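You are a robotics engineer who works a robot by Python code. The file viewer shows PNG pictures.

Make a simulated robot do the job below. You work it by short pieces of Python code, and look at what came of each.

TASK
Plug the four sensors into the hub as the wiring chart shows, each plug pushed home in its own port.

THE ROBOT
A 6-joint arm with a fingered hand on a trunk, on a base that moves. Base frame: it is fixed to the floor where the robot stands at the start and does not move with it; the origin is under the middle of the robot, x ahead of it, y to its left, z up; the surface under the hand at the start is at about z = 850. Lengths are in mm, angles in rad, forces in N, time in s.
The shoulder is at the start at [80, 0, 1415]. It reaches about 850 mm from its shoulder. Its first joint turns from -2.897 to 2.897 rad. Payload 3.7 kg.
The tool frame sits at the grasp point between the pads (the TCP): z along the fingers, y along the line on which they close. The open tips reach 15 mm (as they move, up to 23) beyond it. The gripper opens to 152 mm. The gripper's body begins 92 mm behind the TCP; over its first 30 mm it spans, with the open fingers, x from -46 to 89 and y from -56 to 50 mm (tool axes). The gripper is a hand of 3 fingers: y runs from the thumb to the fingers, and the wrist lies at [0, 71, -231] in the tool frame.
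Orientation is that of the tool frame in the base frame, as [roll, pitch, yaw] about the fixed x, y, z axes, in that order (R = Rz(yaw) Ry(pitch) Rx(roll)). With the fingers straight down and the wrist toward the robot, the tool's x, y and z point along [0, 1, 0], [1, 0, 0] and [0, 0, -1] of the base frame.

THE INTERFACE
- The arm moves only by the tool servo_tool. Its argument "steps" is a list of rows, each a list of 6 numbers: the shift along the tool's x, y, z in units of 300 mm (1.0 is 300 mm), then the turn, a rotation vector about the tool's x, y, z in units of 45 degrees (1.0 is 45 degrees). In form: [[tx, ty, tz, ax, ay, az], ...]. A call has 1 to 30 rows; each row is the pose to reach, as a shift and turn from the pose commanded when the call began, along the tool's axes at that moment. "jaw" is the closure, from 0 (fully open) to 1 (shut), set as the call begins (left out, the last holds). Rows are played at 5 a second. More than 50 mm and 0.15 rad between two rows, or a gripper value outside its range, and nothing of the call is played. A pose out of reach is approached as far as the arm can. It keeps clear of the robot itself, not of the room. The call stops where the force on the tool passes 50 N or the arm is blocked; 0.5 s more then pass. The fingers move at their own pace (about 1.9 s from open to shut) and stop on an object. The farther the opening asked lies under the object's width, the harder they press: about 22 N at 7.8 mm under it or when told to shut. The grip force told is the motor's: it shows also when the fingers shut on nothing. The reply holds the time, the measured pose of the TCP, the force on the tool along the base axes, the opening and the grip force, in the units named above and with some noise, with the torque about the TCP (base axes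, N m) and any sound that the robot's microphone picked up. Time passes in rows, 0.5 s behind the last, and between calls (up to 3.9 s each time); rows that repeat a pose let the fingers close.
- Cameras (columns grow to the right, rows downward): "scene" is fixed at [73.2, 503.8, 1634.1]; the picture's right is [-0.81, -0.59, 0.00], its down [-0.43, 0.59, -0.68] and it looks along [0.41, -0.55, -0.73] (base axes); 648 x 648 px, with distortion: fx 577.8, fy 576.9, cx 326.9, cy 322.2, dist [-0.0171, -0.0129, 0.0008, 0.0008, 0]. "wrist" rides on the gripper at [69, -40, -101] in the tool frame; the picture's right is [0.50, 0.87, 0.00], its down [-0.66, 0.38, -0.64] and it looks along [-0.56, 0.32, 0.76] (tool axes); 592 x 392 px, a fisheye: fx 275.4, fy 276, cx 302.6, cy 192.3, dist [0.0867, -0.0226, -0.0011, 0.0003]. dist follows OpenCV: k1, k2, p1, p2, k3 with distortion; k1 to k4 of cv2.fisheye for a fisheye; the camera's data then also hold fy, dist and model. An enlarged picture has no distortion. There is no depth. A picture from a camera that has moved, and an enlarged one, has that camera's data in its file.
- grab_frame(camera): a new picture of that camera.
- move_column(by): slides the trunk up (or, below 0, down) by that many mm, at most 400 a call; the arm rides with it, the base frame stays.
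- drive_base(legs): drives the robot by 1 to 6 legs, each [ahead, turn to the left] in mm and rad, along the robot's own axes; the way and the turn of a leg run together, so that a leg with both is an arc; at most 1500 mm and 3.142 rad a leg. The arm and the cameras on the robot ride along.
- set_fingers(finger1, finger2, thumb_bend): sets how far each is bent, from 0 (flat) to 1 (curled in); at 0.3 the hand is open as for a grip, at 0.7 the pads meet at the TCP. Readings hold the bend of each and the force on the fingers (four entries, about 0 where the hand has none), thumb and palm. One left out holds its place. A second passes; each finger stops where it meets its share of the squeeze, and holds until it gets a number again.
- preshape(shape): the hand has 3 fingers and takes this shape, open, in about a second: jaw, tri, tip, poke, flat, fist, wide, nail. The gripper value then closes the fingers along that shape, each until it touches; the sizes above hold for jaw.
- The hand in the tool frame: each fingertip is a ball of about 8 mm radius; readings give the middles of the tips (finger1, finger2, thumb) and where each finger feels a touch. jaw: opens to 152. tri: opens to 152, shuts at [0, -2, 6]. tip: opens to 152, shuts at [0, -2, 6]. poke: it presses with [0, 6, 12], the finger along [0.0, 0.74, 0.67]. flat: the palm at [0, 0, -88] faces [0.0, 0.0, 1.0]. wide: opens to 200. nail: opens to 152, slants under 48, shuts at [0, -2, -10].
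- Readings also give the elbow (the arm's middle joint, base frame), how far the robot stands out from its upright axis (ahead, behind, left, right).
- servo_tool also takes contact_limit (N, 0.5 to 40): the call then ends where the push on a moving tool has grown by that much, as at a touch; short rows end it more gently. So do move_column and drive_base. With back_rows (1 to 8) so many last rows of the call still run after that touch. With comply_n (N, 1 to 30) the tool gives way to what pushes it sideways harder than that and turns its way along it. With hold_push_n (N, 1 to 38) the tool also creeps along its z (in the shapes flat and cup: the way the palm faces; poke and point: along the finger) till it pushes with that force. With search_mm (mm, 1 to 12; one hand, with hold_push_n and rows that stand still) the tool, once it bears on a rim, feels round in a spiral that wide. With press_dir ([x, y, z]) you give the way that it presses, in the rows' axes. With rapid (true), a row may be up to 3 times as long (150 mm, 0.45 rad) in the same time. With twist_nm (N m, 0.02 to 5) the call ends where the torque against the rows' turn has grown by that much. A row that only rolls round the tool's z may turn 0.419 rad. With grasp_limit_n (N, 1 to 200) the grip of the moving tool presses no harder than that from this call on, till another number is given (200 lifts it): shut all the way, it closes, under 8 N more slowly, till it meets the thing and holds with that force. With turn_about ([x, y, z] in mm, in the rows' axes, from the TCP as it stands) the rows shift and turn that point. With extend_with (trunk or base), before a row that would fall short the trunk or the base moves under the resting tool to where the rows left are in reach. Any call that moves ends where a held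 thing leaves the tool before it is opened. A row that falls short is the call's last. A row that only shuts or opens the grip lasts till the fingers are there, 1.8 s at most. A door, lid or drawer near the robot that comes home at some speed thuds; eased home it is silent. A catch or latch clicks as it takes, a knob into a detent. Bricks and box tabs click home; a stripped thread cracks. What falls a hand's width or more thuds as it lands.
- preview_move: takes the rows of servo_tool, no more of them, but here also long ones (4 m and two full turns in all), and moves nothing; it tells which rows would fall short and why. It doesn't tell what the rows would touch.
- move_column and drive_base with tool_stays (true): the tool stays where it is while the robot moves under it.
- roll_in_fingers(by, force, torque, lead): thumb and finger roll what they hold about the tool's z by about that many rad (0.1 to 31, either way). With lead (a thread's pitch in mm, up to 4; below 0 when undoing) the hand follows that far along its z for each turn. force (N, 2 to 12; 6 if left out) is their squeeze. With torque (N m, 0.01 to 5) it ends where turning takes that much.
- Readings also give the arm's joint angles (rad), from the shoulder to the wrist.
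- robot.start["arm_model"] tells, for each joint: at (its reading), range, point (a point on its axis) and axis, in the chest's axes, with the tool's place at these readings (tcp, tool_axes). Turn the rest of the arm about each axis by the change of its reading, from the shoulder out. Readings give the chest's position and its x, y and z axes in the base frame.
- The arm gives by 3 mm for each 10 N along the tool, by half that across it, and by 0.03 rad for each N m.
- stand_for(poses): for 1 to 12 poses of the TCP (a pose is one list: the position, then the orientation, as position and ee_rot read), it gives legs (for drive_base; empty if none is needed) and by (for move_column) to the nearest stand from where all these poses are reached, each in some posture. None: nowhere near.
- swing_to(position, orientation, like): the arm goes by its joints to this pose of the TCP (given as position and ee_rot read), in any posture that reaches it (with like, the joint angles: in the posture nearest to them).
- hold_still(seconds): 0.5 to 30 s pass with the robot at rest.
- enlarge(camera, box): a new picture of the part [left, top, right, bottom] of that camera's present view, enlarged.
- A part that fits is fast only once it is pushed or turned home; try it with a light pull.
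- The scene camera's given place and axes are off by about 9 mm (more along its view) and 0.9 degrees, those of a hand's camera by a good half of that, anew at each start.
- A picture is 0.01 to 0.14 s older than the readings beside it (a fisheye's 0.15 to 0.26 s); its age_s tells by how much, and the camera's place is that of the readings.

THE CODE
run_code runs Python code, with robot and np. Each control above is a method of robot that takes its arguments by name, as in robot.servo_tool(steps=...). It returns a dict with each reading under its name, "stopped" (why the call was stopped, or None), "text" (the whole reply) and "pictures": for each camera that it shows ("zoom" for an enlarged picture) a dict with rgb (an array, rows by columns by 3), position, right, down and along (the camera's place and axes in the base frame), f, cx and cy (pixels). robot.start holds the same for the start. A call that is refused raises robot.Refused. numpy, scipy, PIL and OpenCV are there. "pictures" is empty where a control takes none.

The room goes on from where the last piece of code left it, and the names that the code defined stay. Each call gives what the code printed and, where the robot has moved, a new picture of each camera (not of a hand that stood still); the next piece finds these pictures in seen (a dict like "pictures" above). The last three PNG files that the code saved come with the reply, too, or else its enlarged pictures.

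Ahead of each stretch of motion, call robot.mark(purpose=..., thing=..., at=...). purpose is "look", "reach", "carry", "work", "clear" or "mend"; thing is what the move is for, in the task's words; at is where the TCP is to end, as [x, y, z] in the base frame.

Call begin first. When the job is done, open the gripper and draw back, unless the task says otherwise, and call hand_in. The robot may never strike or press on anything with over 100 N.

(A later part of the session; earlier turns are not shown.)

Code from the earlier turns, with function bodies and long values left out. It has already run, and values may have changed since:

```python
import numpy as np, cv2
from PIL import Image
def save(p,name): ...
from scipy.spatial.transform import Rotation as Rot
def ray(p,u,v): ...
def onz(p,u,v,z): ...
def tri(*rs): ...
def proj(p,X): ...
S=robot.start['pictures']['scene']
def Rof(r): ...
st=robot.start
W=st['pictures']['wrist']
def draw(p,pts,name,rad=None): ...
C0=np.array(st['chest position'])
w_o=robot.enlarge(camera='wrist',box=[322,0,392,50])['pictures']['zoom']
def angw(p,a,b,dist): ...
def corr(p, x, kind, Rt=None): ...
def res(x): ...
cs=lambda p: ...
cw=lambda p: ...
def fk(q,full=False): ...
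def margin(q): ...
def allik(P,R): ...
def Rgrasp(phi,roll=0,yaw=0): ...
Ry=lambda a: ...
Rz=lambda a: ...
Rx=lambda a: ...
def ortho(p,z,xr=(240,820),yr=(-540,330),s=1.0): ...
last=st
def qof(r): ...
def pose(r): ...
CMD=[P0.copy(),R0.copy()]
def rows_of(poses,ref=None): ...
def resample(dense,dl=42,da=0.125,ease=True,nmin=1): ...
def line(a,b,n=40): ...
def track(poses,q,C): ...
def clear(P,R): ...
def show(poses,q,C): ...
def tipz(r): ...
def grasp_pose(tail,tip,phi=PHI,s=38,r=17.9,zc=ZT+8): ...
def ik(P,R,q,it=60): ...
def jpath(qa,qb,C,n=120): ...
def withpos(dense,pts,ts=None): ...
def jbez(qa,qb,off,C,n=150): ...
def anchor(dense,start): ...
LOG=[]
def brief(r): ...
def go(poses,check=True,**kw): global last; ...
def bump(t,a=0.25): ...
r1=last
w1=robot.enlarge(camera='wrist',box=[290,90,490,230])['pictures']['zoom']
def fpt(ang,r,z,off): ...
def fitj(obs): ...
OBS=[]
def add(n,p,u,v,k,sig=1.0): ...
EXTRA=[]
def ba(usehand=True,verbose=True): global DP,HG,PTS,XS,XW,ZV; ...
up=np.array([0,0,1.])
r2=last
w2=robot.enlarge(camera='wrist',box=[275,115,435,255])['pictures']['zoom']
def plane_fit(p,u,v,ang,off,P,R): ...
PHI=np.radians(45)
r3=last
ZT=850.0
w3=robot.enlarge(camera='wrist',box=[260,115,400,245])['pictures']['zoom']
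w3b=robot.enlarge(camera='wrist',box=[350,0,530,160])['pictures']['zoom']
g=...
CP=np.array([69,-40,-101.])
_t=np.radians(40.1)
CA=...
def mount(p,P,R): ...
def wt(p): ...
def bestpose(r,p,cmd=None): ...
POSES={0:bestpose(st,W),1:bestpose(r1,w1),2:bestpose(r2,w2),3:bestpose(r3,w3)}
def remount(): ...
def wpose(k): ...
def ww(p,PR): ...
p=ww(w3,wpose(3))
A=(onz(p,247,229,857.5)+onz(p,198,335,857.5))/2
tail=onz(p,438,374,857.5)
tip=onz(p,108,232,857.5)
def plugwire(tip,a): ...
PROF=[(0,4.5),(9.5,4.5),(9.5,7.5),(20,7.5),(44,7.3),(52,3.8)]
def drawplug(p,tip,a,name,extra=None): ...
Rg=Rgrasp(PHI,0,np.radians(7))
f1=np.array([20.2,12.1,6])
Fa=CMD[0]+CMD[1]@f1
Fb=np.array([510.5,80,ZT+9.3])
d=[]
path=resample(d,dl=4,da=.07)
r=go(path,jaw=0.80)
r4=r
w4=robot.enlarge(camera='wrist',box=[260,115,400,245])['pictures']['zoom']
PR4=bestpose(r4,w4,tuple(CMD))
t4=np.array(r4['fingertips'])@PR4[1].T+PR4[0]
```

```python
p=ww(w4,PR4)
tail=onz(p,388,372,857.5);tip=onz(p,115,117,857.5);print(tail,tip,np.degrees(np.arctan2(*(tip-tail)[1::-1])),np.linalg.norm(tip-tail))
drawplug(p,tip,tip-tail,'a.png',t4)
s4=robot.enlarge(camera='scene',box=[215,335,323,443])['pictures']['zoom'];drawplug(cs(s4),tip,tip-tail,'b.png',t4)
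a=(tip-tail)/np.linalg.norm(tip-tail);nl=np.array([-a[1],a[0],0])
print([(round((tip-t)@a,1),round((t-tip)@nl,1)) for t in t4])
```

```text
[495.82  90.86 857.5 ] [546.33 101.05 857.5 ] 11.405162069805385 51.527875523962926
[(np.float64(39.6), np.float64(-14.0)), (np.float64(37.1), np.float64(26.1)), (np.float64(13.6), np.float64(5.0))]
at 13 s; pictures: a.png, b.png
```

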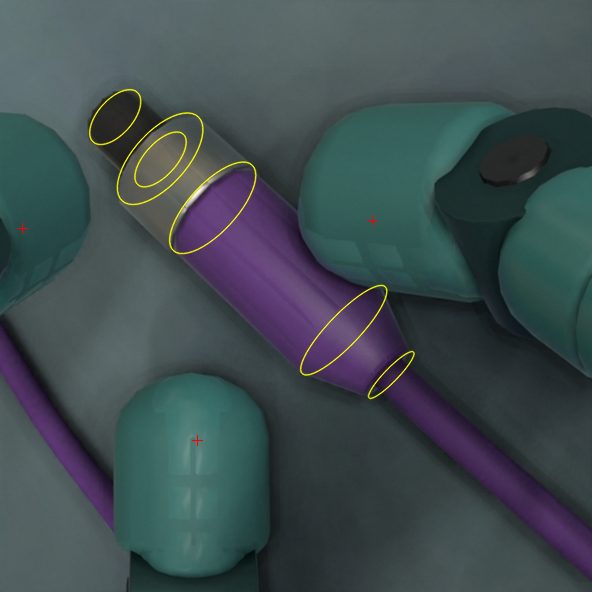

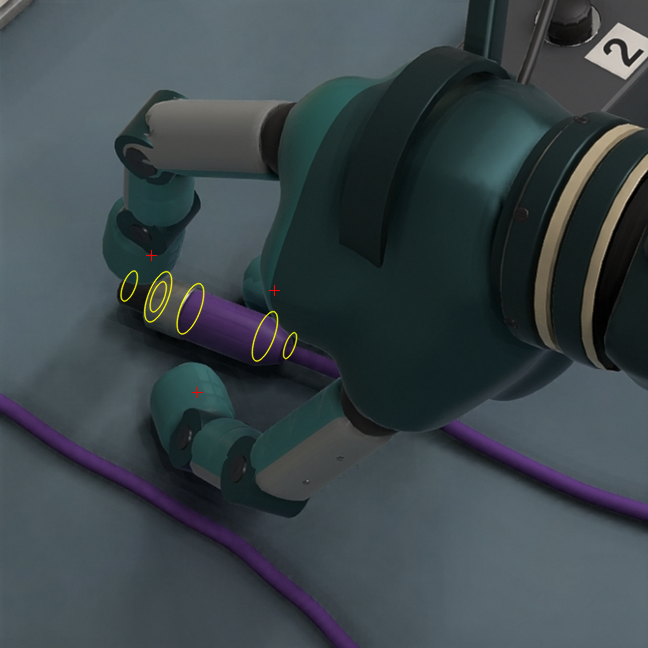

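```python
Rg=Rgrasp(PHI,0,np.radians(11.5))
M=tip-a*38.5+nl*3.2;M[2]=ZT+8
Pg=M-Rg@np.array([0,10.4,6])-up*0.8
print(Pg,CMD[0])
robot.mark(purpose='reach',thing='purple plug of sensor B2',at=[float(x) for x in Pg])
r=go(resample(line(tuple(CMD),(Pg,Rg)),dl=2,da=.04,ease=False),jaw=0.835)
r=go([(Pg-up*0.7,Rg)]*4,jaw=1.0)
r5=r
w5=robot.enlarge(camera='wrist',box=[260,115,400,245])['pictures']['zoom'];PR5=bestpose(r5,w5)
t5=np.array(r5['fingertips'])@PR5[1].T+PR5[0];print(t5)
if r5.get('touch'): print([None if t is None else PR5[0]+PR5[1]@np.array(t) for t in r5['touch']])
draw(ww(w5,PR5),t5,'a.png')
```

```text
[511.   97.2 868.8] [512.32 100.58 872.1 ]
stopped None
t: 14.2
position: [510.1, 97.5, 868.7]
ee_rot: [-2.358, -0.001, -1.379]
ft_force: [0.0, 0.6, -0.6]
torque: [0.01, 0.0, -0.01]
gripper_width: 25.4
finger_force: 0.1
shape: jaw
bend: [0.67, 0.67, 0.64]
finger forces: [2.4, 2.4, 0.0, 0.0, 0.0, 0.1]
fingertips: [[14.6, 8.3, 4.0], [-14.7, 8.0, 4.4], [-0.1, -17.2, 3.6]]
touch: [[6.8, 8.5, 4.7], [-8.4, 7.8, 3.5], -]
joint angles: [-0.251, -0.161, 0.0, 1.522, -2.693, -0.133, -0.44]
elbow: [62.9, -6.1, 1073.0]
joints allow a turn about the tool's z of: [0.0, 0.0]
trunk travel left (down, up): [-775.0, 65.0]
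robot x, y, heading: [1.1, 0.9, 0.003]
stands out: [536.0, 268.0, 304.0, 304.0]
chest position: [0.3, 0.0, 1414.4]
chest axes: [[1.0, 0.0, 0.0], [0.0, 1.0, 0.0], [0.0, 0.0, 1.0]]
err [-0.9  0.3 -0.1] [-0.08  0.09 -0.51]
stopped None
t: 16.1
position: [511.3, 98.0, 871.2]
ee_rot: [-2.352, -0.001, -1.377]
ft_force: [-0.7, -0.6, 5.2]
mean force: [0.46, -0.32, 4.13]
torque: [-0.02, -0.03, -0.02]
gripper_width: 8.2
finger_force: 4.6
shape: jaw
bend: [0.66, 0.68, 0.7]
finger forces: [3.2, 2.2, 0.1, 0.0, 4.3, 0.1]
fingertips: [[13.8, 8.6, 5.0], [-11.7, 6.9, 4.3], [0.3, -5.7, 6.5]]
touch: [[7.6, 8.7, 6.1], [-6.5, 7.7, 5.5], [0.2, -3.4, 11.7]]
joint angles: [-0.251, -0.161, 0.0, 1.524, -2.716, -0.136, -0.419]
elbow: [62.9, -6.1, 1073.0]
joints allow a turn about the tool's z of: [0.0, 0.0]
trunk travel left (down, up): [-775.0, 65.0]
robot x, y, heading: [1.1, 0.9, 0.003]
stands out: [530.0, 268.0, 304.0, 304.0]
chest position: [-0.9, -1.1, 1413.8]
chest axes: [[1.0, 0.0, 0.0005], [0.0, 1.0, 0.0001], [-0.0005, -0.0001, 1.0]]
err [0.3 0.8 3.1] [-0.01 -0.25 -0.4 ]
[[510.92  83.62 861.69]
 [506.68 108.78 863.35]
 [519.23  99.03 870.77]]
[array([510.42,  89.84, 860.83]), array([507.97, 103.73, 861.95]), array([521.25,  99.52, 865.48])]
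at 16 s; pictures: scene, wrist, a.png
```

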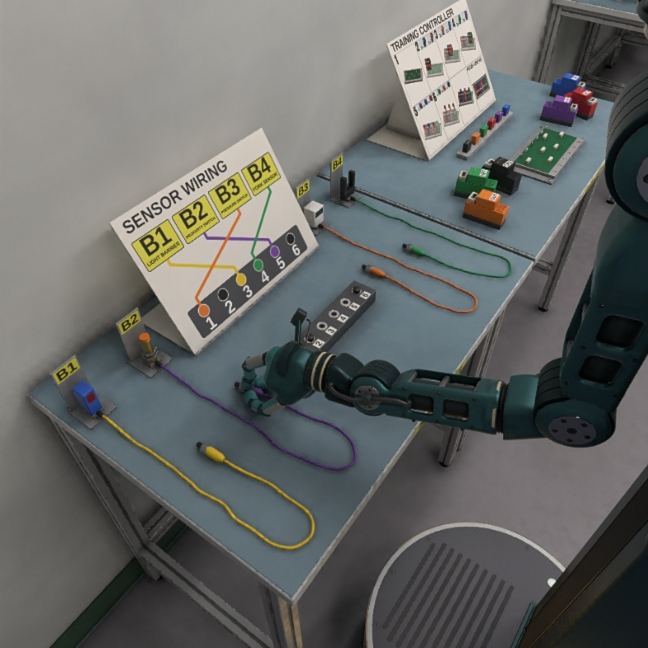

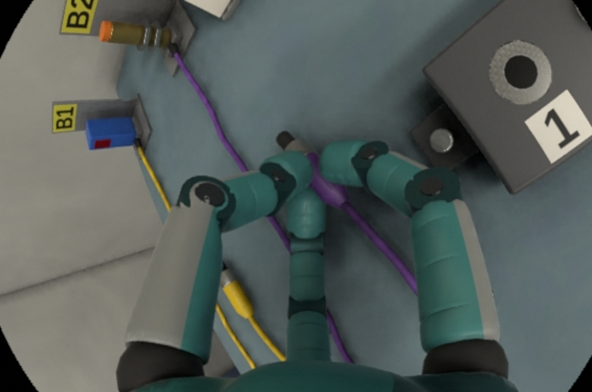

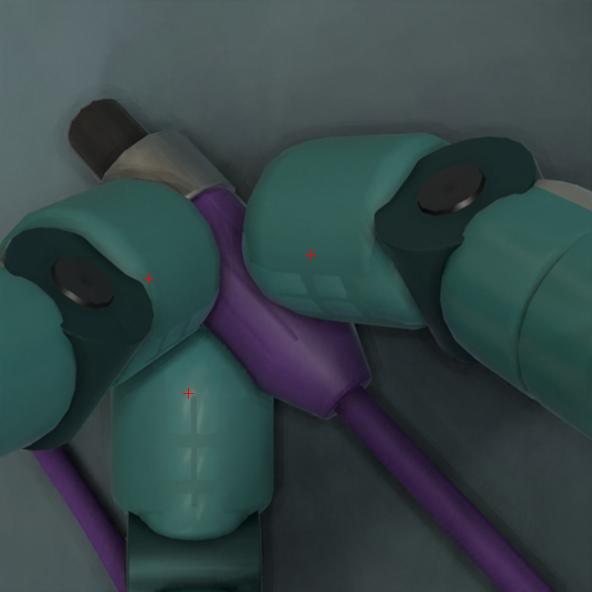

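```python
def info(r):
    P,R=pose(r);print('tips',(np.array(r['fingertips'])@R.T+P).round(1).tolist())
    if r.get('touch'): print('touch',[None if t is None else (P+R@np.array(t)).round(1).tolist() for t in r['touch']])
def short(r):
    for l in r['text'].split('\n'):
        if l.split(':')[0] not in('shape','elbow','trunk travel left (down, up)','robot x, y, heading','stands out','chest position','chest axes',"joints allow a turn about the tool's z of"): print(l)
brief=short
def fing(**kw):
    global last
    r=robot.set_fingers(**kw);last=r;LOG.append(r);short(r);info(r);return r
robot.mark(purpose='mend',thing='grip on the purple plug of sensor B2',at=[float(x) for x in CMD[0]-up*1.3])
r=fing(finger1=0.64,finger2=0.64,thumb_bend=0.63)
```

```text
t: 17.4
position: [509.5, 97.3, 868.2]
ee_rot: [-2.358, -0.002, -1.378]
ft_force: [-0.6, -0.6, 4.1]
mean force: [-0.13, -0.36, 2.2]
torque: [-0.05, 0.0, -0.01]
gripper_width: 15.9
finger_force: 0.9
bend: [0.66, 0.65, 0.64]
finger forces: [1.8, 0.4, 0.0, 0.0, 0.0, 0.1]
fingertips: [[13.6, 9.0, 5.2], [-17.4, 10.0, 4.2], [0.2, -19.1, 6.1]]
touch: [[10.5, 10.9, 15.7], [-20.2, 16.9, 9.6], -]
joint angles: [-0.25, -0.161, 0.0, 1.52, -2.714, -0.134, -0.421]
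tips [[509.5, 83.4, 858.2], [502.1, 113.6, 858.1], [527.0, 100.5, 877.4]]
touch [[514.8, 87.6, 849.4], [500.5, 116.1, 849.4], None]
at 17 s; pictures: scene, wrist
```

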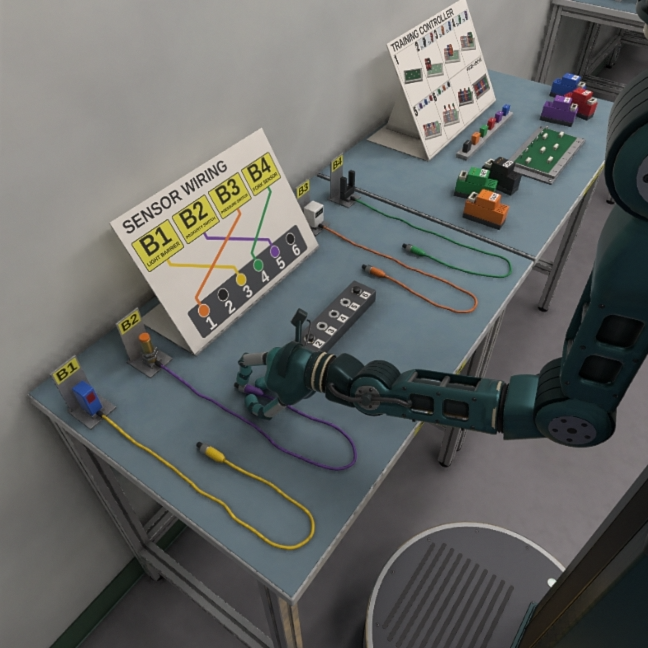

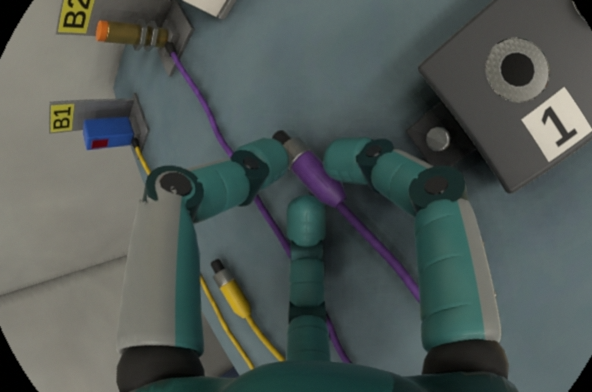

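```python
r=go([(CMD[0]-up*0.9,CMD[1].copy())]);info(r)
r=fing(finger1=0.76,finger2=0.76)
r6=r
w6=robot.enlarge(camera='wrist',box=[260,115,400,245])['pictures']['zoom'];PR6=bestpose(r6,w6)
draw(wt(w6),np.array(r6['fingertips']),'a.png')
```

```text
t: 18.6
position: [508.8, 98.1, 868.6]
ee_rot: [-2.356, -0.001, -1.374]
ft_force: [-0.4, -0.7, 2.7]
torque: [-0.02, 0.02, 0.01]
gripper_width: 14.5
finger_force: 2.1
bend: [0.67, 0.65, 0.64]
finger forces: [2.0, 2.1, 0.1, 0.0, 0.0, 0.0]
fingertips: [[13.1, 7.1, 6.0], [-17.4, 10.0, 4.2], [0.2, -19.1, 6.1]]
touch: [[8.1, 10.5, 12.1], [-15.6, 15.1, 7.9], -]
joint angles: [-0.25, -0.161, 0.0, 1.517, -2.735, -0.136, -0.4]
err [-2.2  0.9  1.4] [-0.05 -0.02 -0.22]
tips [[510.6, 85.1, 859.3], [501.4, 114.4, 858.5], [526.3, 101.4, 877.8]]
touch [[511.5, 90.4, 852.6], [500.8, 112.4, 852.3], None]
t: 19.7
position: [509.2, 97.7, 869.5]
ee_rot: [-2.356, 0.002, -1.374]
ft_force: [-2.7, 0.0, 4.4]
mean force: [-1.51, -0.25, 3.88]
torque: [0.08, 0.06, 0.02]
gripper_width: 12.7
finger_force: 9.2
bend: [0.69, 0.65, 0.64]
finger forces: [7.2, 11.5, 0.0, 0.0, 0.0, 0.0]
fingertips: [[10.8, 6.2, 4.6], [-14.5, 9.0, 5.7], [0.2, -19.1, 6.1]]
touch: [[5.2, 7.3, 5.2], [-10.8, 9.6, 9.3], -]
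joint angles: [-0.25, -0.162, 0.0, 1.52, -2.737, -0.134, -0.396]
tips [[510.2, 86.9, 861.8], [504.1, 111.5, 859.1], [526.7, 101.0, 878.7]]
touch [[508.8, 92.3, 860.7], [506.9, 108.3, 856.2], None]
at 20 s; pictures: scene, wrist, a.png
```

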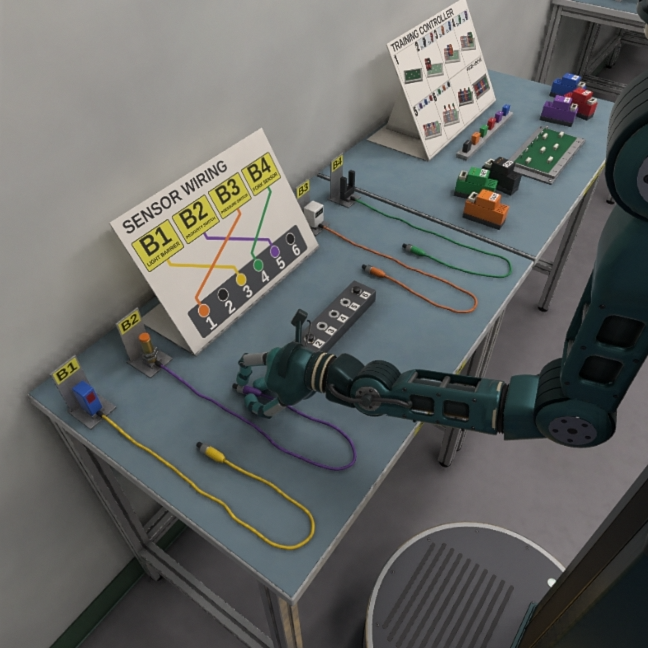

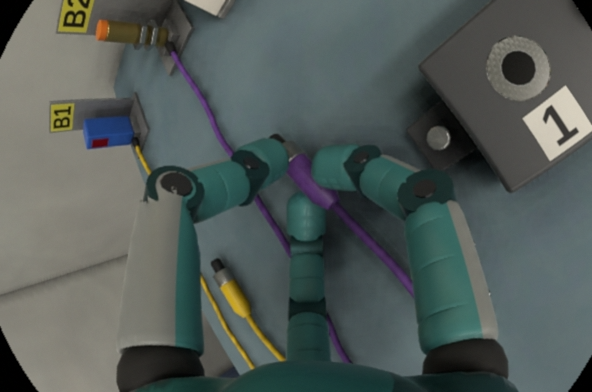

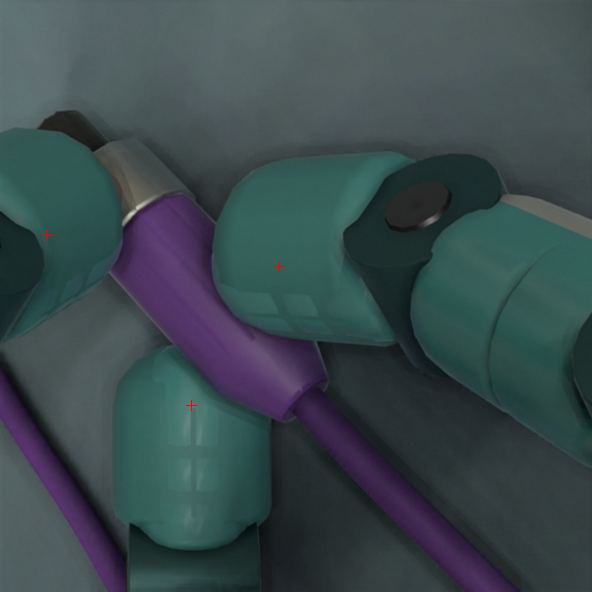

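```python
Rl=Rgrasp(np.radians(49),0,np.radians(0));Pl=CMD[0]+[-8,-3,38]
path=resample(line(tuple(CMD),(CMD[0]+up*6,CMD[1]),8)+line((CMD[0]+up*6,CMD[1]),(Pl,Rl))[1:],dl=9,da=.07);Q=show(path,qof(last),C0)
robot.mark(purpose='carry',thing='purple plug of sensor B2',at=[float(x) for x in Pl])
r=go(path);info(r)
r7=r
w7=robot.enlarge(camera='wrist',box=[260,115,400,245])['pictures']['zoom'];PR7=bestpose(r7,w7,tuple(CMD))
draw(wt(w7),np.array(r7['fingertips']),'a.png')
def szoom(X,half=54):
    u,v=proj(cs(S),X)[0];return robot.enlarge(camera='scene',box=[int(u-half),int(v-half),int(u+half),int(v+half)])['pictures']['zoom']
s7=szoom(PR7[0]);save(s7,'b.png')
```

```text
[511.  97. 872.] z [ 0.69  0.14 -0.71] q [-0.24 -0.16  1.53 -2.81 -0.12 -0.33] e0.000 m0.06 clr -7 101
[509.  97. 880.] z [ 0.69  0.11 -0.72] q [-0.28 -0.17  1.58 -1.99 -0.13 -1.14] e0.000 m0.87 clr 2 106
[507.  96. 889.] z [ 0.68  0.07 -0.73] q [-0.33 -0.18  1.64 -1.5  -0.22 -1.61] e0.000 m0.93 clr 10 112
[505.  95. 897.] z [ 0.67  0.03 -0.74] q [-0.37 -0.18  1.69 -1.31 -0.33 -1.79] e0.000 m0.88 clr 18 118
[504.  94. 903.] z [ 0.66  0.01 -0.75] q [-0.4  -0.17  1.71 -1.25 -0.4  -1.86] e0.000 m0.85 clr 24 122
[503.  94. 905.] z [ 0.66  0.   -0.75] q [-0.41 -0.17  1.73 -1.22 -0.43 -1.88] e0.000 m0.84 clr 26 124
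Traceback (most recent call last):
  File "code34", line 5, in <module>
    r=go(path);info(r)
  File "code14", line 13, in go
    if 'every row is in reach' not in pv['text']: raise Exception(pv['text'])
                                                  ^^^^^^^^^^^^^^^^^^^^^^^^^^^
Exception: would fall short: row 2, 3, 4 (row 2: the arm can't take that pose from this posture; short by 7.0 mm and 0.035 rad; another posture of the arm reaches the last pose; with extend_with the robot looks for a place from which the rows are in reach)
fingertips at the last pose, as now bent (base frame): [[502.0, 84.0, 898.0], [500.0, 110.0, 895.0], [521.0, 95.0, 913.0]]
at 20 s; pictures: scene, wrist
```

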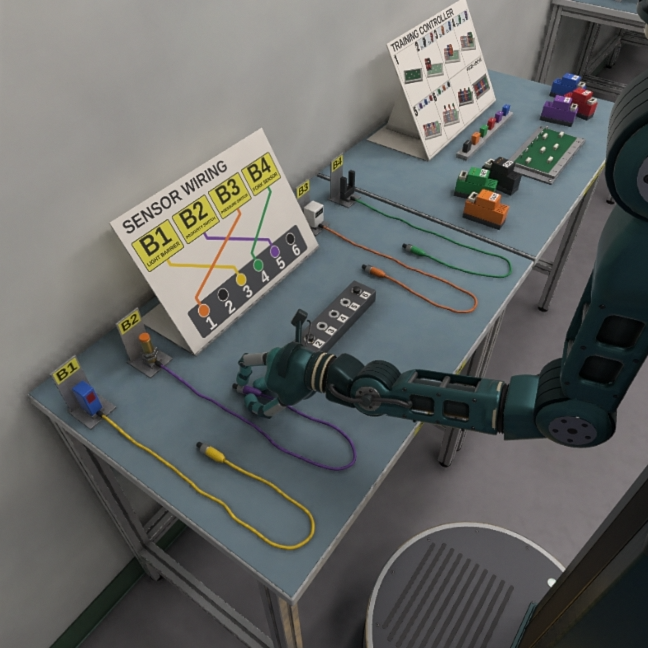

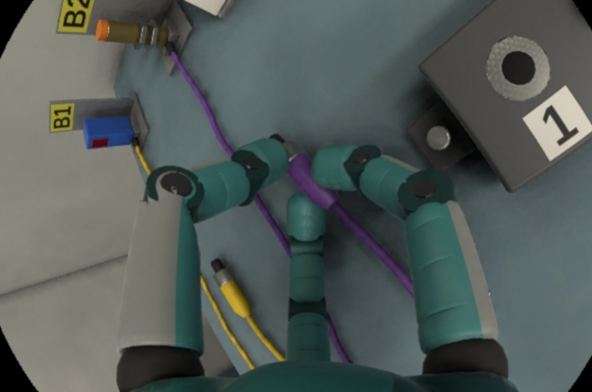

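```python
def chest(r=None): return np.array((r or last)['chest position'],float).round(0)
def resample2(dense,q,dl=42,da=0.125,dq=0.2,ease=True,C=None):
    Q=track(dense,q,chest() if C is None else C);c=[0]
    for i,((a,A),(b,B)) in enumerate(zip(dense[:-1],dense[1:])):
        c.append(c[-1]+max(np.linalg.norm(b-a)/dl,Rot.from_matrix(A.T@B).magnitude()/da,np.abs(Q[i+1,:6]-Q[i,:6]).max()/dq,1e-9))
    c=np.array(c);L=c[-1]
    if ease and L>2.5: n=int(np.ceil(L+1.6));w=np.ones(n);w[0]=.5;w[-1]=.3;w[-2]=.65
    else: n=int(np.ceil(L));w=np.ones(n)
    out=[]
    for x in np.cumsum(w)/w.sum()*L:
        i=min(np.searchsorted(c,x,side='right')-1,len(dense)-2);t=min(1,(x-c[i])/(c[i+1]-c[i]))
        (a,A),(b,B)=dense[i],dense[i+1]
        out.append((a+(b-a)*t,A@Rot.from_rotvec(t*Rot.from_matrix(A.T@B).as_rotvec()).as_matrix()))
    return out
Rl=Rgrasp(np.radians(45),0,np.radians(-5));Pl=CMD[0]+[-6,0,38]
path=resample2(line(tuple(CMD),(Pl,Rl)),qof(last),dl=9,da=.07,dq=.17);Q=show(path,qof(last),chest())
robot.mark(purpose='carry',thing='purple plug of sensor B2',at=[float(x) for x in Pl])
r=go(path);info(r)
r7=r
w7=robot.enlarge(camera='wrist',box=[260,115,400,245])['pictures']['zoom'];PR7=bestpose(r7,w7,tuple(CMD))
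draw(wt(w7),np.array(r7['fingertips']),'a.png')
def szoom(X,half=54):
    u,v=proj(cs(S),X)[0];return robot.enlarge(camera='scene',box=[int(u-half),int(v-half),int(u+half),int(v+half)])['pictures']['zoom']
s7=szoom(PR7[0]);save(s7,'b.png')
```

```text
[511.  97. 868.] z [ 0.69  0.14 -0.71] q [-0.24 -0.16  1.51 -2.78 -0.14 -0.36] e0.000 m0.09 clr -11 99
[511.  97. 869.] z [ 0.7   0.13 -0.71] q [-0.26 -0.16  1.52 -2.62 -0.14 -0.51] e0.000 m0.24 clr -9 100
[510.  97. 871.] z [ 0.7   0.12 -0.71] q [-0.27 -0.16  1.53 -2.46 -0.15 -0.67] e0.000 m0.40 clr -8 101
[510.  97. 873.] z [ 0.7   0.11 -0.71] q [-0.28 -0.16  1.53 -2.3  -0.16 -0.82] e0.000 m0.56 clr -6 102
[510.  97. 875.] z [ 0.7   0.1  -0.71] q [-0.3  -0.16  1.54 -2.15 -0.18 -0.97] e0.000 m0.72 clr -4 103
[509.  97. 878.] z [ 0.7   0.08 -0.71] q [-0.32 -0.16  1.56 -1.99 -0.21 -1.13] e0.000 m0.87 clr -1 105
[509.  97. 882.] z [ 0.7   0.06 -0.71] q [-0.35 -0.17  1.58 -1.83 -0.27 -1.28] e0.000 m0.99 clr 4 108
[508.  97. 889.] z [ 0.71  0.02 -0.71] q [-0.39 -0.16  1.6  -1.68 -0.36 -1.43] e0.000 m0.96 clr 11 112
[506.  97. 897.] z [ 0.71 -0.02 -0.71] q [-0.45 -0.16  1.63 -1.57 -0.47 -1.52] e0.000 m0.94 clr 19 117
[505.  97. 903.] z [ 0.71 -0.05 -0.71] q [-0.48 -0.15  1.64 -1.53 -0.55 -1.56] e0.000 m0.92 clr 24 121
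[505.  97. 905.] z [ 0.7  -0.06 -0.71] q [-0.5  -0.15  1.65 -1.52 -0.58 -1.58] e0.000 m0.92 clr 27 122
t: 22.2
position: [506.1, 98.1, 905.8]
ee_rot: [-2.358, 0.002, -1.658]
ft_force: [1.6, 0.1, 0.2]
torque: [0.0, 0.03, 0.03]
gripper_width: 10.6
finger_force: 4.2
bend: [0.7, 0.66, 0.64]
finger forces: [4.4, 4.2, 0.0, 0.0, 0.1, 0.0]
fingertips: [[8.1, 5.1, 4.2], [-15.3, 8.6, 5.4], [0.2, -19.1, 6.1]]
touch: [[4.3, 8.2, 12.0], [-8.8, 9.0, 8.9], -]
joint angles: [-0.497, -0.15, 0.0, 1.653, -1.513, -0.581, -1.578]
err [1.1 0.9 0.6] [0.12 0.09 0.  ]
tips [[504.7, 90.1, 899.2], [505.2, 113.6, 895.9], [523.8, 96.3, 915.0]]
touch [[508.4, 93.6, 891.5], [506.8, 106.9, 893.2], None]
at 22 s; pictures: scene, wrist, a.png, b.png
```

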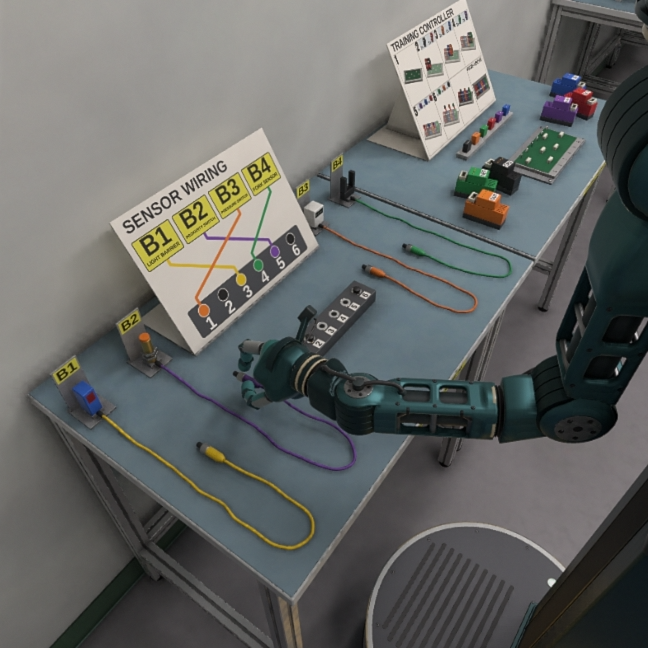

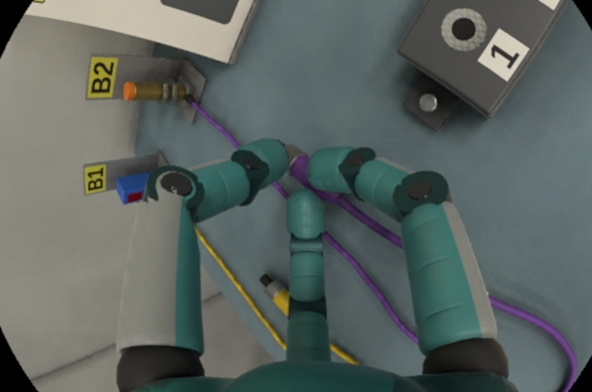

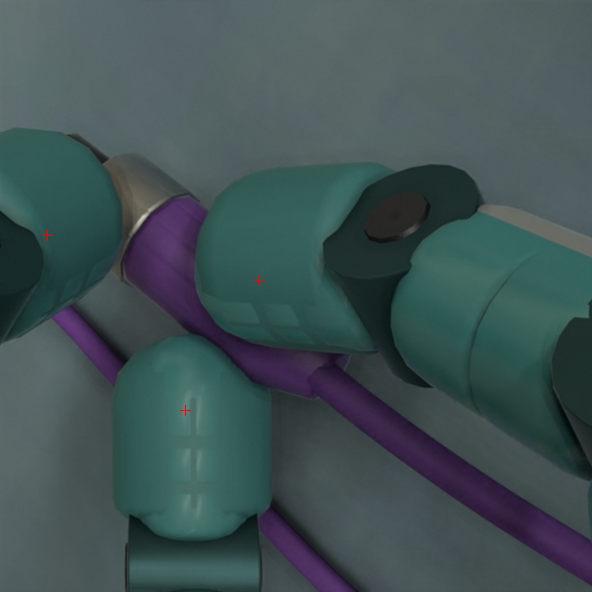

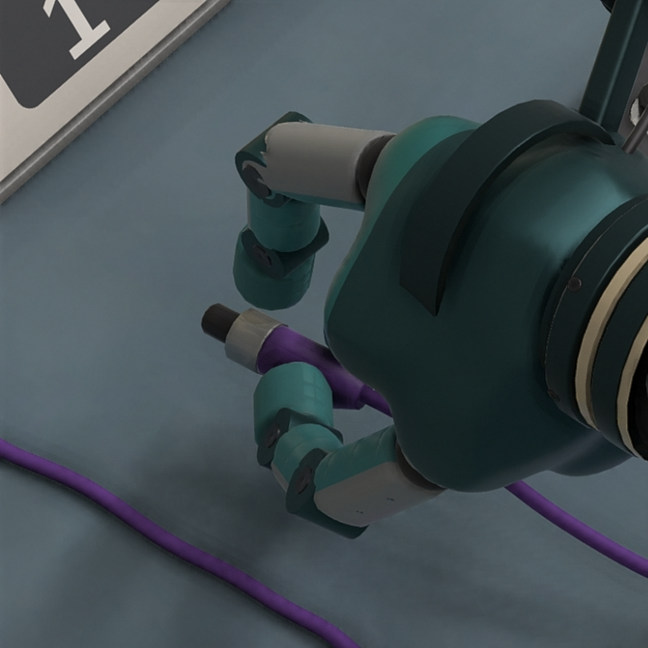

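```python
w7b=robot.enlarge(camera='wrist',box=[268,135,358,215])['pictures']['zoom']
s7b=szoom(PR7[0]+[5,0,-5],27)
def big(p,k=1.6):
    q=dict(p);q['rgb']=cv2.resize(np.asarray(p['rgb']).astype(np.uint8),None,fx=k,fy=k,interpolation=cv2.INTER_CUBIC);q['f']=p['f']*k;q['cx']=(p['cx']+.5)*k-.5;q['cy']=(p['cy']+.5)*k-.5;return q
def bright(p,g=0.7):
    q=dict(p);q['rgb']=(255*(np.asarray(p['rgb'])/255.)**g).astype(np.uint8);return q
def totool(p,PR):
    P,R=PR;q=dict(p);q['position']=R.T@(p['position']-P)
    for k in('right','down','along'): q[k]=R.T@p[k]
    return q
T=tri(ray(wt(w7),325,376),ray(totool(cs(s7),PR7),364,396));A=tri(ray(wt(w7),161,238),ray(totool(cs(s7),PR7),271,347));print(T,A,np.linalg.norm(T[0]-A[0]))
at=(A[0]-T[0])/np.linalg.norm(A[0]-T[0]);print(at)
drawplug(bright(wt(w7b)),A[0]+20*at,at,'a.png',np.array(r7['touch'][:2]))
drawplug(bright(totool(cs(s7b),PR7)),A[0]+20*at,at,'b.png',np.array(r7['touch'][:2]))
```

```text
(array([-0.66, 21.42,  4.5 ]), [np.float64(0.6407866251755067), np.float64(0.6407866251755026)]) (array([-5.35, -0.67, 25.98]), [np.float64(0.10233117139582905), np.float64(0.1023311713958399)]) 31.172828230788703
[-0.15 -0.71  0.69]
at 22 s; pictures: a.png, b.png
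```

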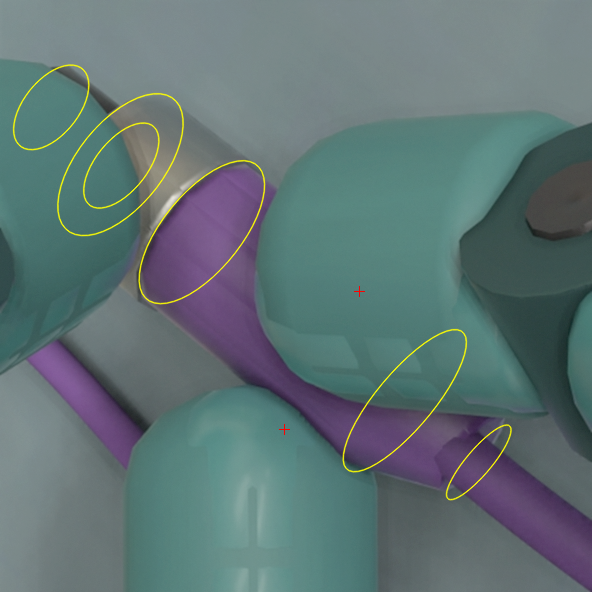

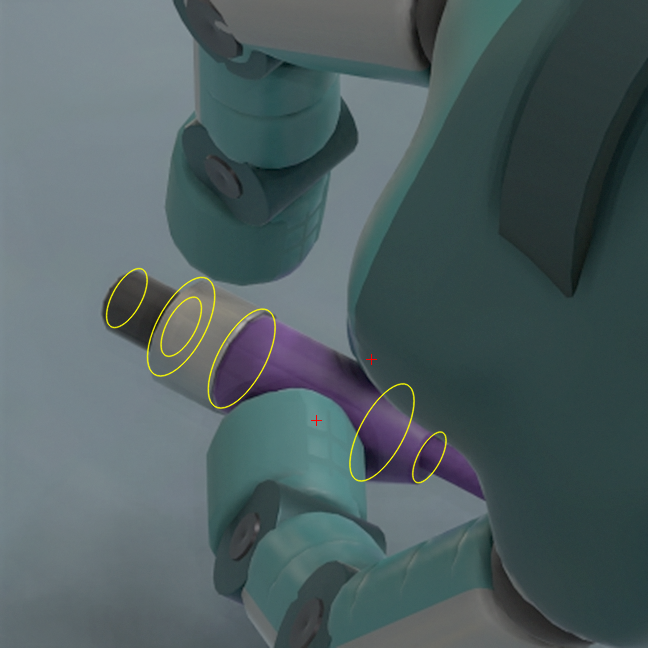

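```python
Pd=CMD[0].copy();Pd[2]=ZT+7.5+18.1
robot.mark(purpose='mend',thing='grip on the purple plug of sensor B2',at=[float(x) for x in Pd])
R_=CMD[1].copy()
path=[(Pd+up*z,R_) for z in (26,21,16,11,7,4,2,0.5,-1,-2.5,-4)]
r=go(path,contact_limit=2.0);info(r)
r=fing(finger1=0.635,finger2=0.635)
r8=r
w8=robot.enlarge(camera='wrist',box=[260,115,400,245])['pictures']['zoom'];PR8=bestpose(r8,w8)
draw(wt(w8),np.array(r8['fingertips']),'a.png')
```

```text
t: 25.1
position: [504.6, 97.7, 874.3]
ee_rot: [-2.358, 0.002, -1.658]
ft_force: [0.0, -0.3, 1.2]
torque: [-0.02, 0.01, 0.01]
gripper_width: 10.6
finger_force: 3.9
bend: [0.7, 0.66, 0.64]
finger forces: [4.8, 4.5, 0.0, 0.0, 0.0, 0.0]
fingertips: [[8.1, 5.1, 4.2], [-14.2, 8.2, 5.6], [0.2, -19.1, 6.1]]
touch: [[4.4, 8.2, 12.9], [-8.5, 9.3, 8.7], -]
joint angles: [-0.499, -0.127, 0.0, 1.508, -1.698, -0.588, -1.358]
stopped in row 11: the force on the tool changed by as much as was asked; the commanded pose now lies on the row's line, as far along as the tool got
err [-0.4  0.5  2.7] [0.12 0.09 0.  ]
tips [[503.2, 89.7, 867.7], [504.0, 112.0, 864.6], [522.3, 95.9, 883.5]]
touch [[507.5, 93.1, 859.4], [504.9, 106.2, 861.6], None]
t: 25.9
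position: [504.6, 97.7, 873.9]
ee_rot: [-2.358, 0.003, -1.657]
ft_force: [0.9, -0.3, 0.6]
mean force: [0.27, 0.38, 0.2]
torque: [-0.02, 0.01, 0.02]
gripper_width: 21.9
finger_force: 0.1
bend: [0.63, 0.63, 0.64]
finger forces: [0.0, 0.0, 0.2, 0.0, 0.0, 0.0]
fingertips: [[19.0, 10.8, 4.8], [-18.7, 11.8, 7.1], [0.0, -20.5, 6.3]]
joint angles: [-0.499, -0.127, 0.0, 1.506, -1.698, -0.588, -1.356]
tips [[498.7, 79.2, 862.8], [502.9, 116.7, 860.6], [523.5, 96.0, 883.9]]
at 26 s; pictures: scene, wrist, a.png
```

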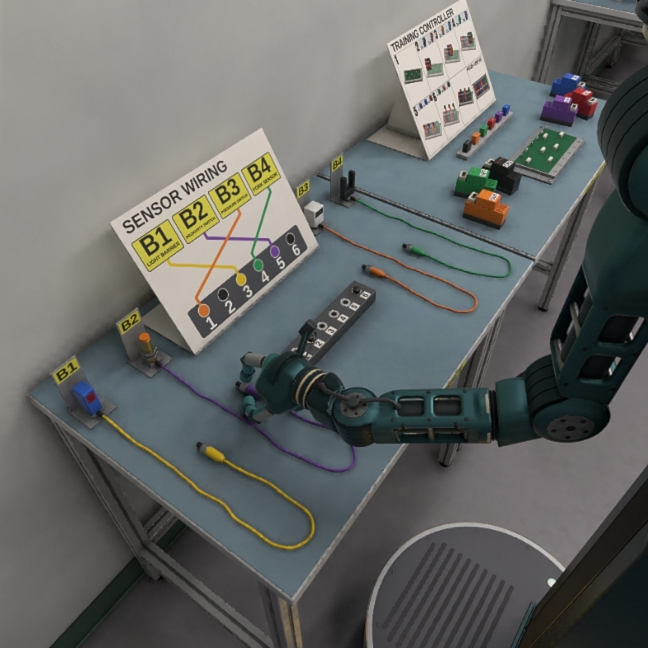

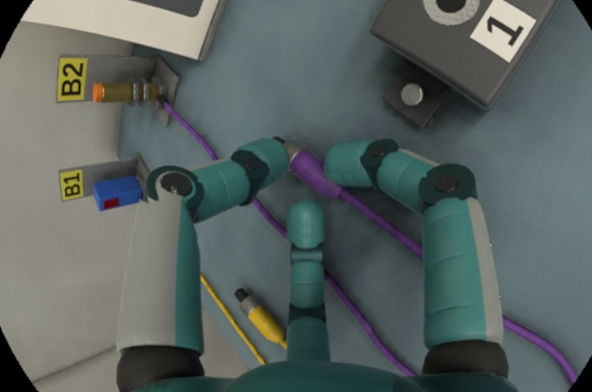

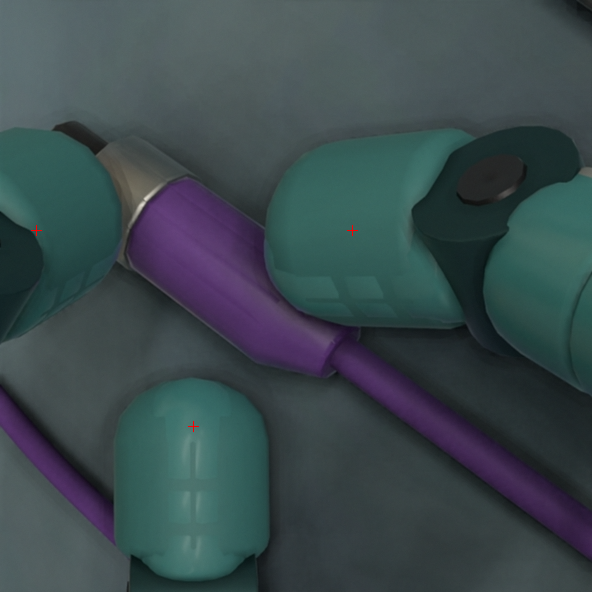

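```python
p=ww(w8,PR8)
tail=onz(p,338,352,857.5);A=onz(p,163,222,857.5);a=(A-tail)/np.linalg.norm(A-tail);tip=A+20*a;nl=np.array([-a[1],a[0],0])
print(tail,tip,np.degrees(np.arctan2(a[1],a[0])),np.linalg.norm(A-tail))
t8=np.array(r8['fingertips'])@PR8[1].T+PR8[0]
print([(round((tip-t)@a,1),round((t-tip)@nl,1)) for t in t8])
drawplug(p,tip,a,'a.png',t8)
s8=szoom(PR8[0],40);drawplug(cs(s8),tip,a,'b.png',t8)
```

```text
[492.22  94.98 857.5 ] [542.66 101.05 857.5 ] 6.860910285411119 30.805002259549006
[(np.float64(46.9), np.float64(-15.8)), (np.float64(38.3), np.float64(20.9)), (np.float64(20.3), np.float64(-2.0))]
at 26 s; pictures: a.png, b.png
```

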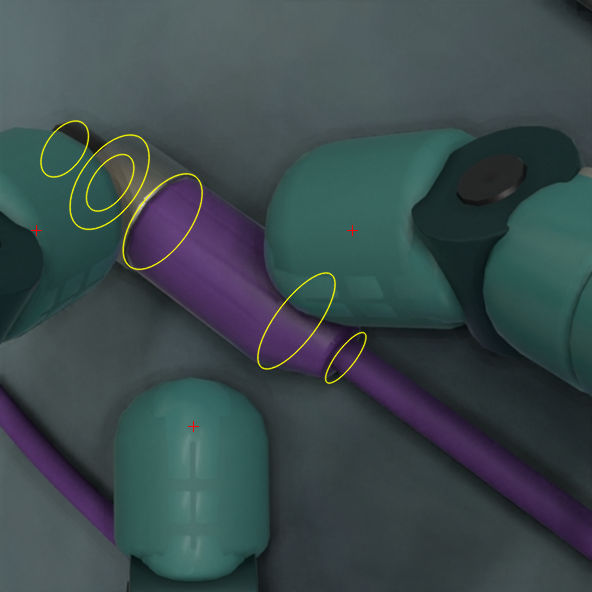

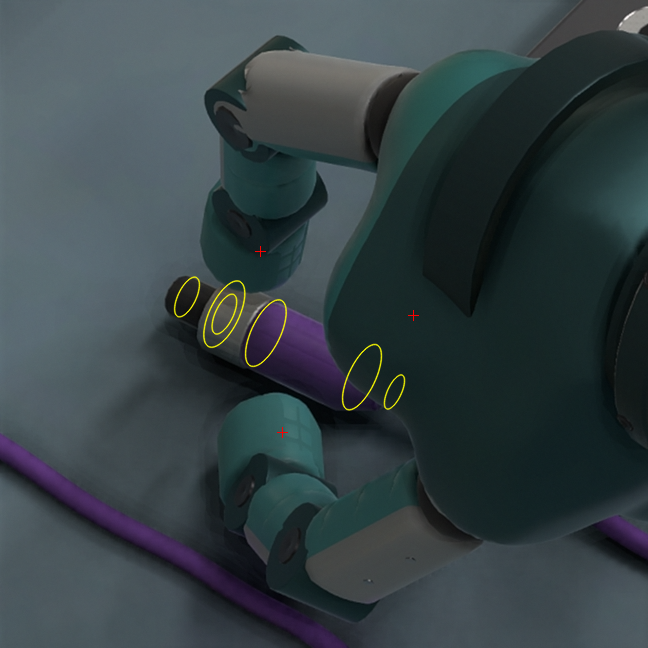

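```python
Rg=Rgrasp(PHI,0,np.radians(6.7))
M=np.array([543.3,101.3,0])-a*37+nl*0.6;M[2]=858.3
Pg=M-Rg@np.array([0,8.5,5.3]);print(Pg)
robot.mark(purpose='reach',thing='purple plug of sensor B2',at=[float(x) for x in Pg])
d=line(tuple(CMD),(Pg+up*3.5,Rg))+line((Pg+up*3.5,Rg),(Pg,Rg),10)[1:]
path=resample2(d,qof(last),dl=2.5,da=.06,dq=.17);Q=show(path,qof(last),chest())
r=go(path);info(r)
r=fing(finger1=0.68,finger2=0.68)
r9=r
w9=robot.enlarge(camera='wrist',box=[260,115,400,245])['pictures']['zoom'];PR9=bestpose(r9,w9)
draw(wt(w9),np.array(r9['fingertips']),'a.png')
```

```text
[508.74  97.74 868.06]
[505.  98. 874.] z [ 0.7  -0.04 -0.71] q [-0.47 -0.13  1.52 -1.71 -0.54 -1.35] e0.000 m1.02 clr -5 107
[506.  98. 873.] z [ 0.71 -0.   -0.71] q [-0.43 -0.15  1.53 -1.77 -0.44 -1.31] e0.000 m1.01 clr -5 106
[507.  98. 872.] z [ 0.71  0.04 -0.71] q [-0.38 -0.15  1.53 -1.86 -0.34 -1.24] e0.000 m1.00 clr -6 104
[508.  98. 872.] z [ 0.7   0.07 -0.71] q [-0.33 -0.16  1.53 -2.   -0.25 -1.11] e0.000 m0.86 clr -7 103
[509.  98. 870.] z [ 0.7   0.08 -0.71] q [-0.32 -0.16  1.53 -2.08 -0.23 -1.03] e0.000 m0.78 clr -8 102
[509.  98. 869.] z [ 0.7   0.08 -0.71] q [-0.32 -0.16  1.52 -2.1  -0.23 -1.01] e0.000 m0.76 clr -10 101
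[509.  98. 868.] z [ 0.7   0.08 -0.71] q [-0.32 -0.16  1.52 -2.11 -0.23 -1.  ] e0.000 m0.75 clr -10 101
t: 27.7
position: [509.3, 97.7, 869.8]
ee_rot: [-2.354, -0.001, -1.46]
ft_force: [0.4, -1.9, 5.1]
torque: [-0.08, -0.04, -0.05]
gripper_width: 21.0
finger_force: 2.5
bend: [0.64, 0.63, 0.63]
finger forces: [3.9, 0.9, 0.0, 0.1, 0.0, 0.1]
fingertips: [[17.7, 10.0, 6.4], [-19.1, 11.0, 5.3], [-0.6, -20.9, 5.4]]
touch: [[13.8, 14.7, 14.5], [-17.3, 16.1, 13.0], -]
joint angles: [-0.326, -0.157, 0.0, 1.517, -2.089, -0.246, -1.021]
err [ 0.56 -0.04  1.74] [-0.04 -0.13 -0.35]
tips [[508.8, 79.8, 858.2], [503.2, 116.2, 858.2], [527.7, 100.4, 880.8]]
touch [[510.7, 84.0, 849.2], [505.3, 114.6, 849.2], None]
t: 29.0
position: [508.1, 98.0, 870.4]
ee_rot: [-2.356, 0.002, -1.458]
ft_force: [-2.6, 0.4, 6.9]
mean force: [-1.59, -0.81, 5.34]
torque: [-0.01, 0.01, -0.04]
gripper_width: 17.2
finger_force: 4.1
bend: [0.65, 0.65, 0.63]
finger forces: [4.5, 3.8, 0.1, 0.1, 0.0, 0.0]
fingertips: [[14.5, 8.2, 6.6], [-14.8, 8.4, 7.2], [-0.6, -20.9, 5.4]]
touch: [[9.1, 11.4, 14.4], [-11.0, 12.0, 12.9], -]
joint angles: [-0.326, -0.157, 0.0, 1.517, -2.093, -0.244, -1.014]
tips [[508.6, 83.5, 859.9], [505.6, 112.6, 859.4], [526.5, 100.7, 881.4]]
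touch [[511.2, 89.2, 852.1], [507.5, 109.0, 852.8], None]
at 29 s; pictures: scene, wrist, a.png
```

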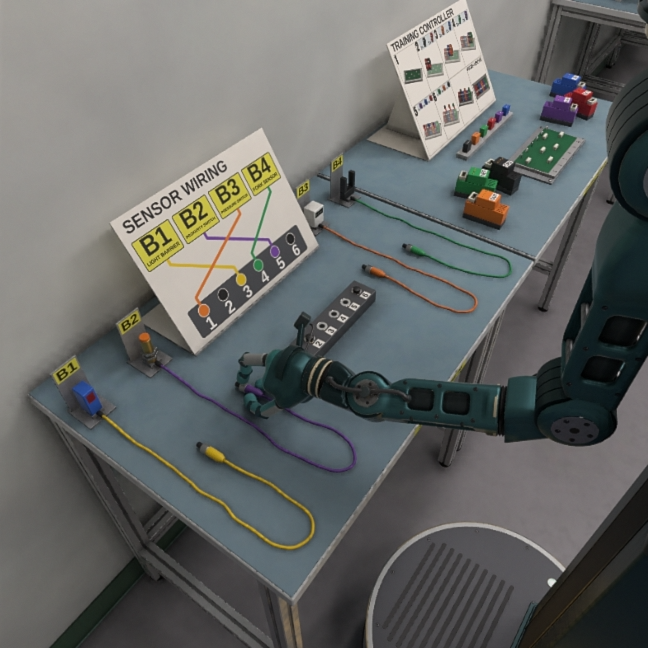

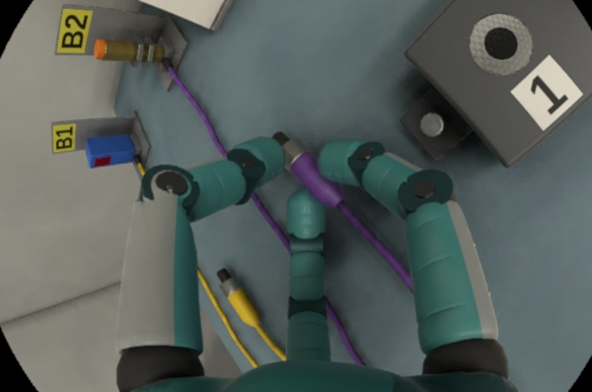

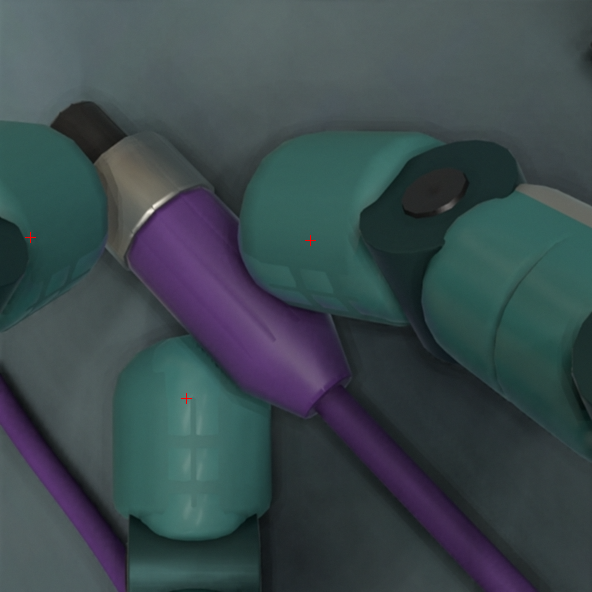

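```python
r=fing(finger1=0.74,finger2=0.74)
r9=r
w9=robot.enlarge(camera='wrist',box=[260,115,400,245])['pictures']['zoom'];PR9=bestpose(r9,w9)
draw(wt(w9),np.array(r9['fingertips']),'a.png')
```

```text
t: 30.1
position: [509.1, 98.0, 869.6]
ee_rot: [-2.356, 0.005, -1.456]
ft_force: [-1.2, 1.4, 4.0]
mean force: [-1.71, 0.6, 5.17]
torque: [0.08, 0.04, 0.02]
gripper_width: 15.7
finger_force: 9.8
bend: [0.67, 0.66, 0.63]
finger forces: [7.9, 11.6, 0.0, 0.0, 0.0, 0.0]
fingertips: [[12.3, 6.4, 7.7], [-13.8, 7.5, 6.7], [-0.6, -20.9, 5.4]]
touch: [[7.3, 7.8, 7.8], [-9.3, 9.4, 12.1], -]
joint angles: [-0.326, -0.157, 0.0, 1.515, -2.096, -0.243, -1.007]
tips [[511.4, 85.9, 859.6], [507.0, 111.7, 859.6], [527.5, 100.7, 880.6]]
touch [[509.9, 90.8, 858.5], [509.9, 107.5, 854.4], None]
at 30 s; pictures: scene, wrist, a.png
```

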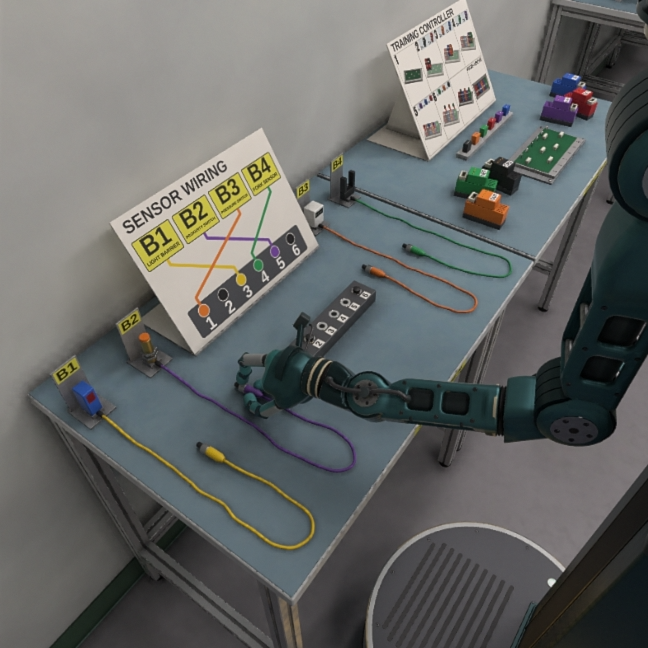

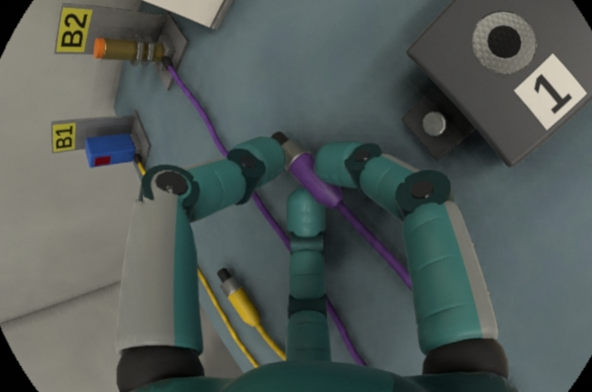

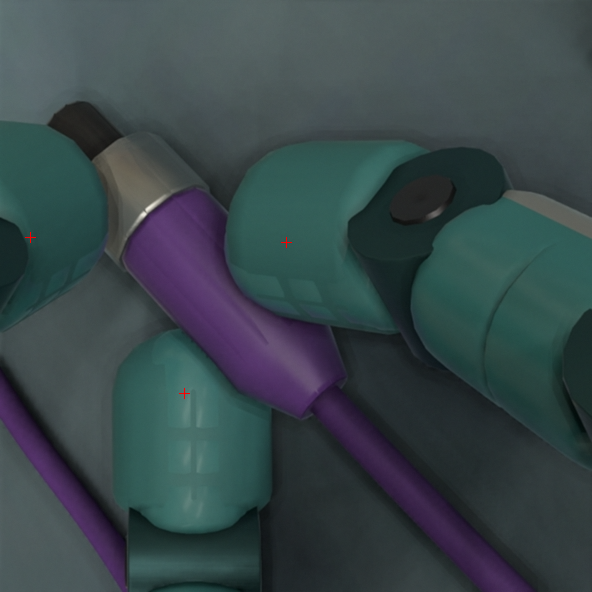

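```python
Rl=Rgrasp(np.radians(47),0,np.radians(-6));Pl=CMD[0]+[-6,-2,42]
path=resample2(line(tuple(CMD),(Pl,Rl)),qof(last),dl=9,da=.07,dq=.17)
robot.mark(purpose='carry',thing='purple plug of sensor B2',at=[float(x) for x in Pl])
r=go(path);info(r)
r10=r
w10=robot.enlarge(camera='wrist',box=[260,115,400,245])['pictures']['zoom'];PR10=bestpose(r10,w10,tuple(CMD))
draw(wt(w10),np.array(r10['fingertips']),'a.png')
s10=szoom(PR10[0],40);save(s10,'b.png')
```

```text
t: 32.1
position: [503.2, 95.7, 909.9]
ee_rot: [-2.39, -0.001, -1.679]
ft_force: [0.5, -0.8, -0.2]
torque: [-0.03, 0.01, 0.02]
gripper_width: 15.0
finger_force: 6.8
bend: [0.67, 0.65, 0.63]
finger forces: [6.6, 6.7, 0.1, 0.0, 0.1, 0.0]
fingertips: [[12.3, 6.4, 7.7], [-13.8, 7.5, 6.7], [-0.6, -20.9, 5.4]]
touch: [[5.7, 7.8, 6.8], [-9.3, 9.7, 8.5], -]
joint angles: [-0.503, -0.147, 0.0, 1.691, -1.395, -0.616, -1.702]
err [ 0.46 -0.04 -0.16] [-0.06 -0.06 -0.2 ]
tips [[502.4, 83.4, 899.9], [503.8, 109.5, 899.9], [522.1, 94.3, 920.2]]
touch [[501.5, 90.1, 899.6], [502.9, 105.1, 897.1], None]
at 32 s; pictures: scene, wrist, a.png, b.png
```

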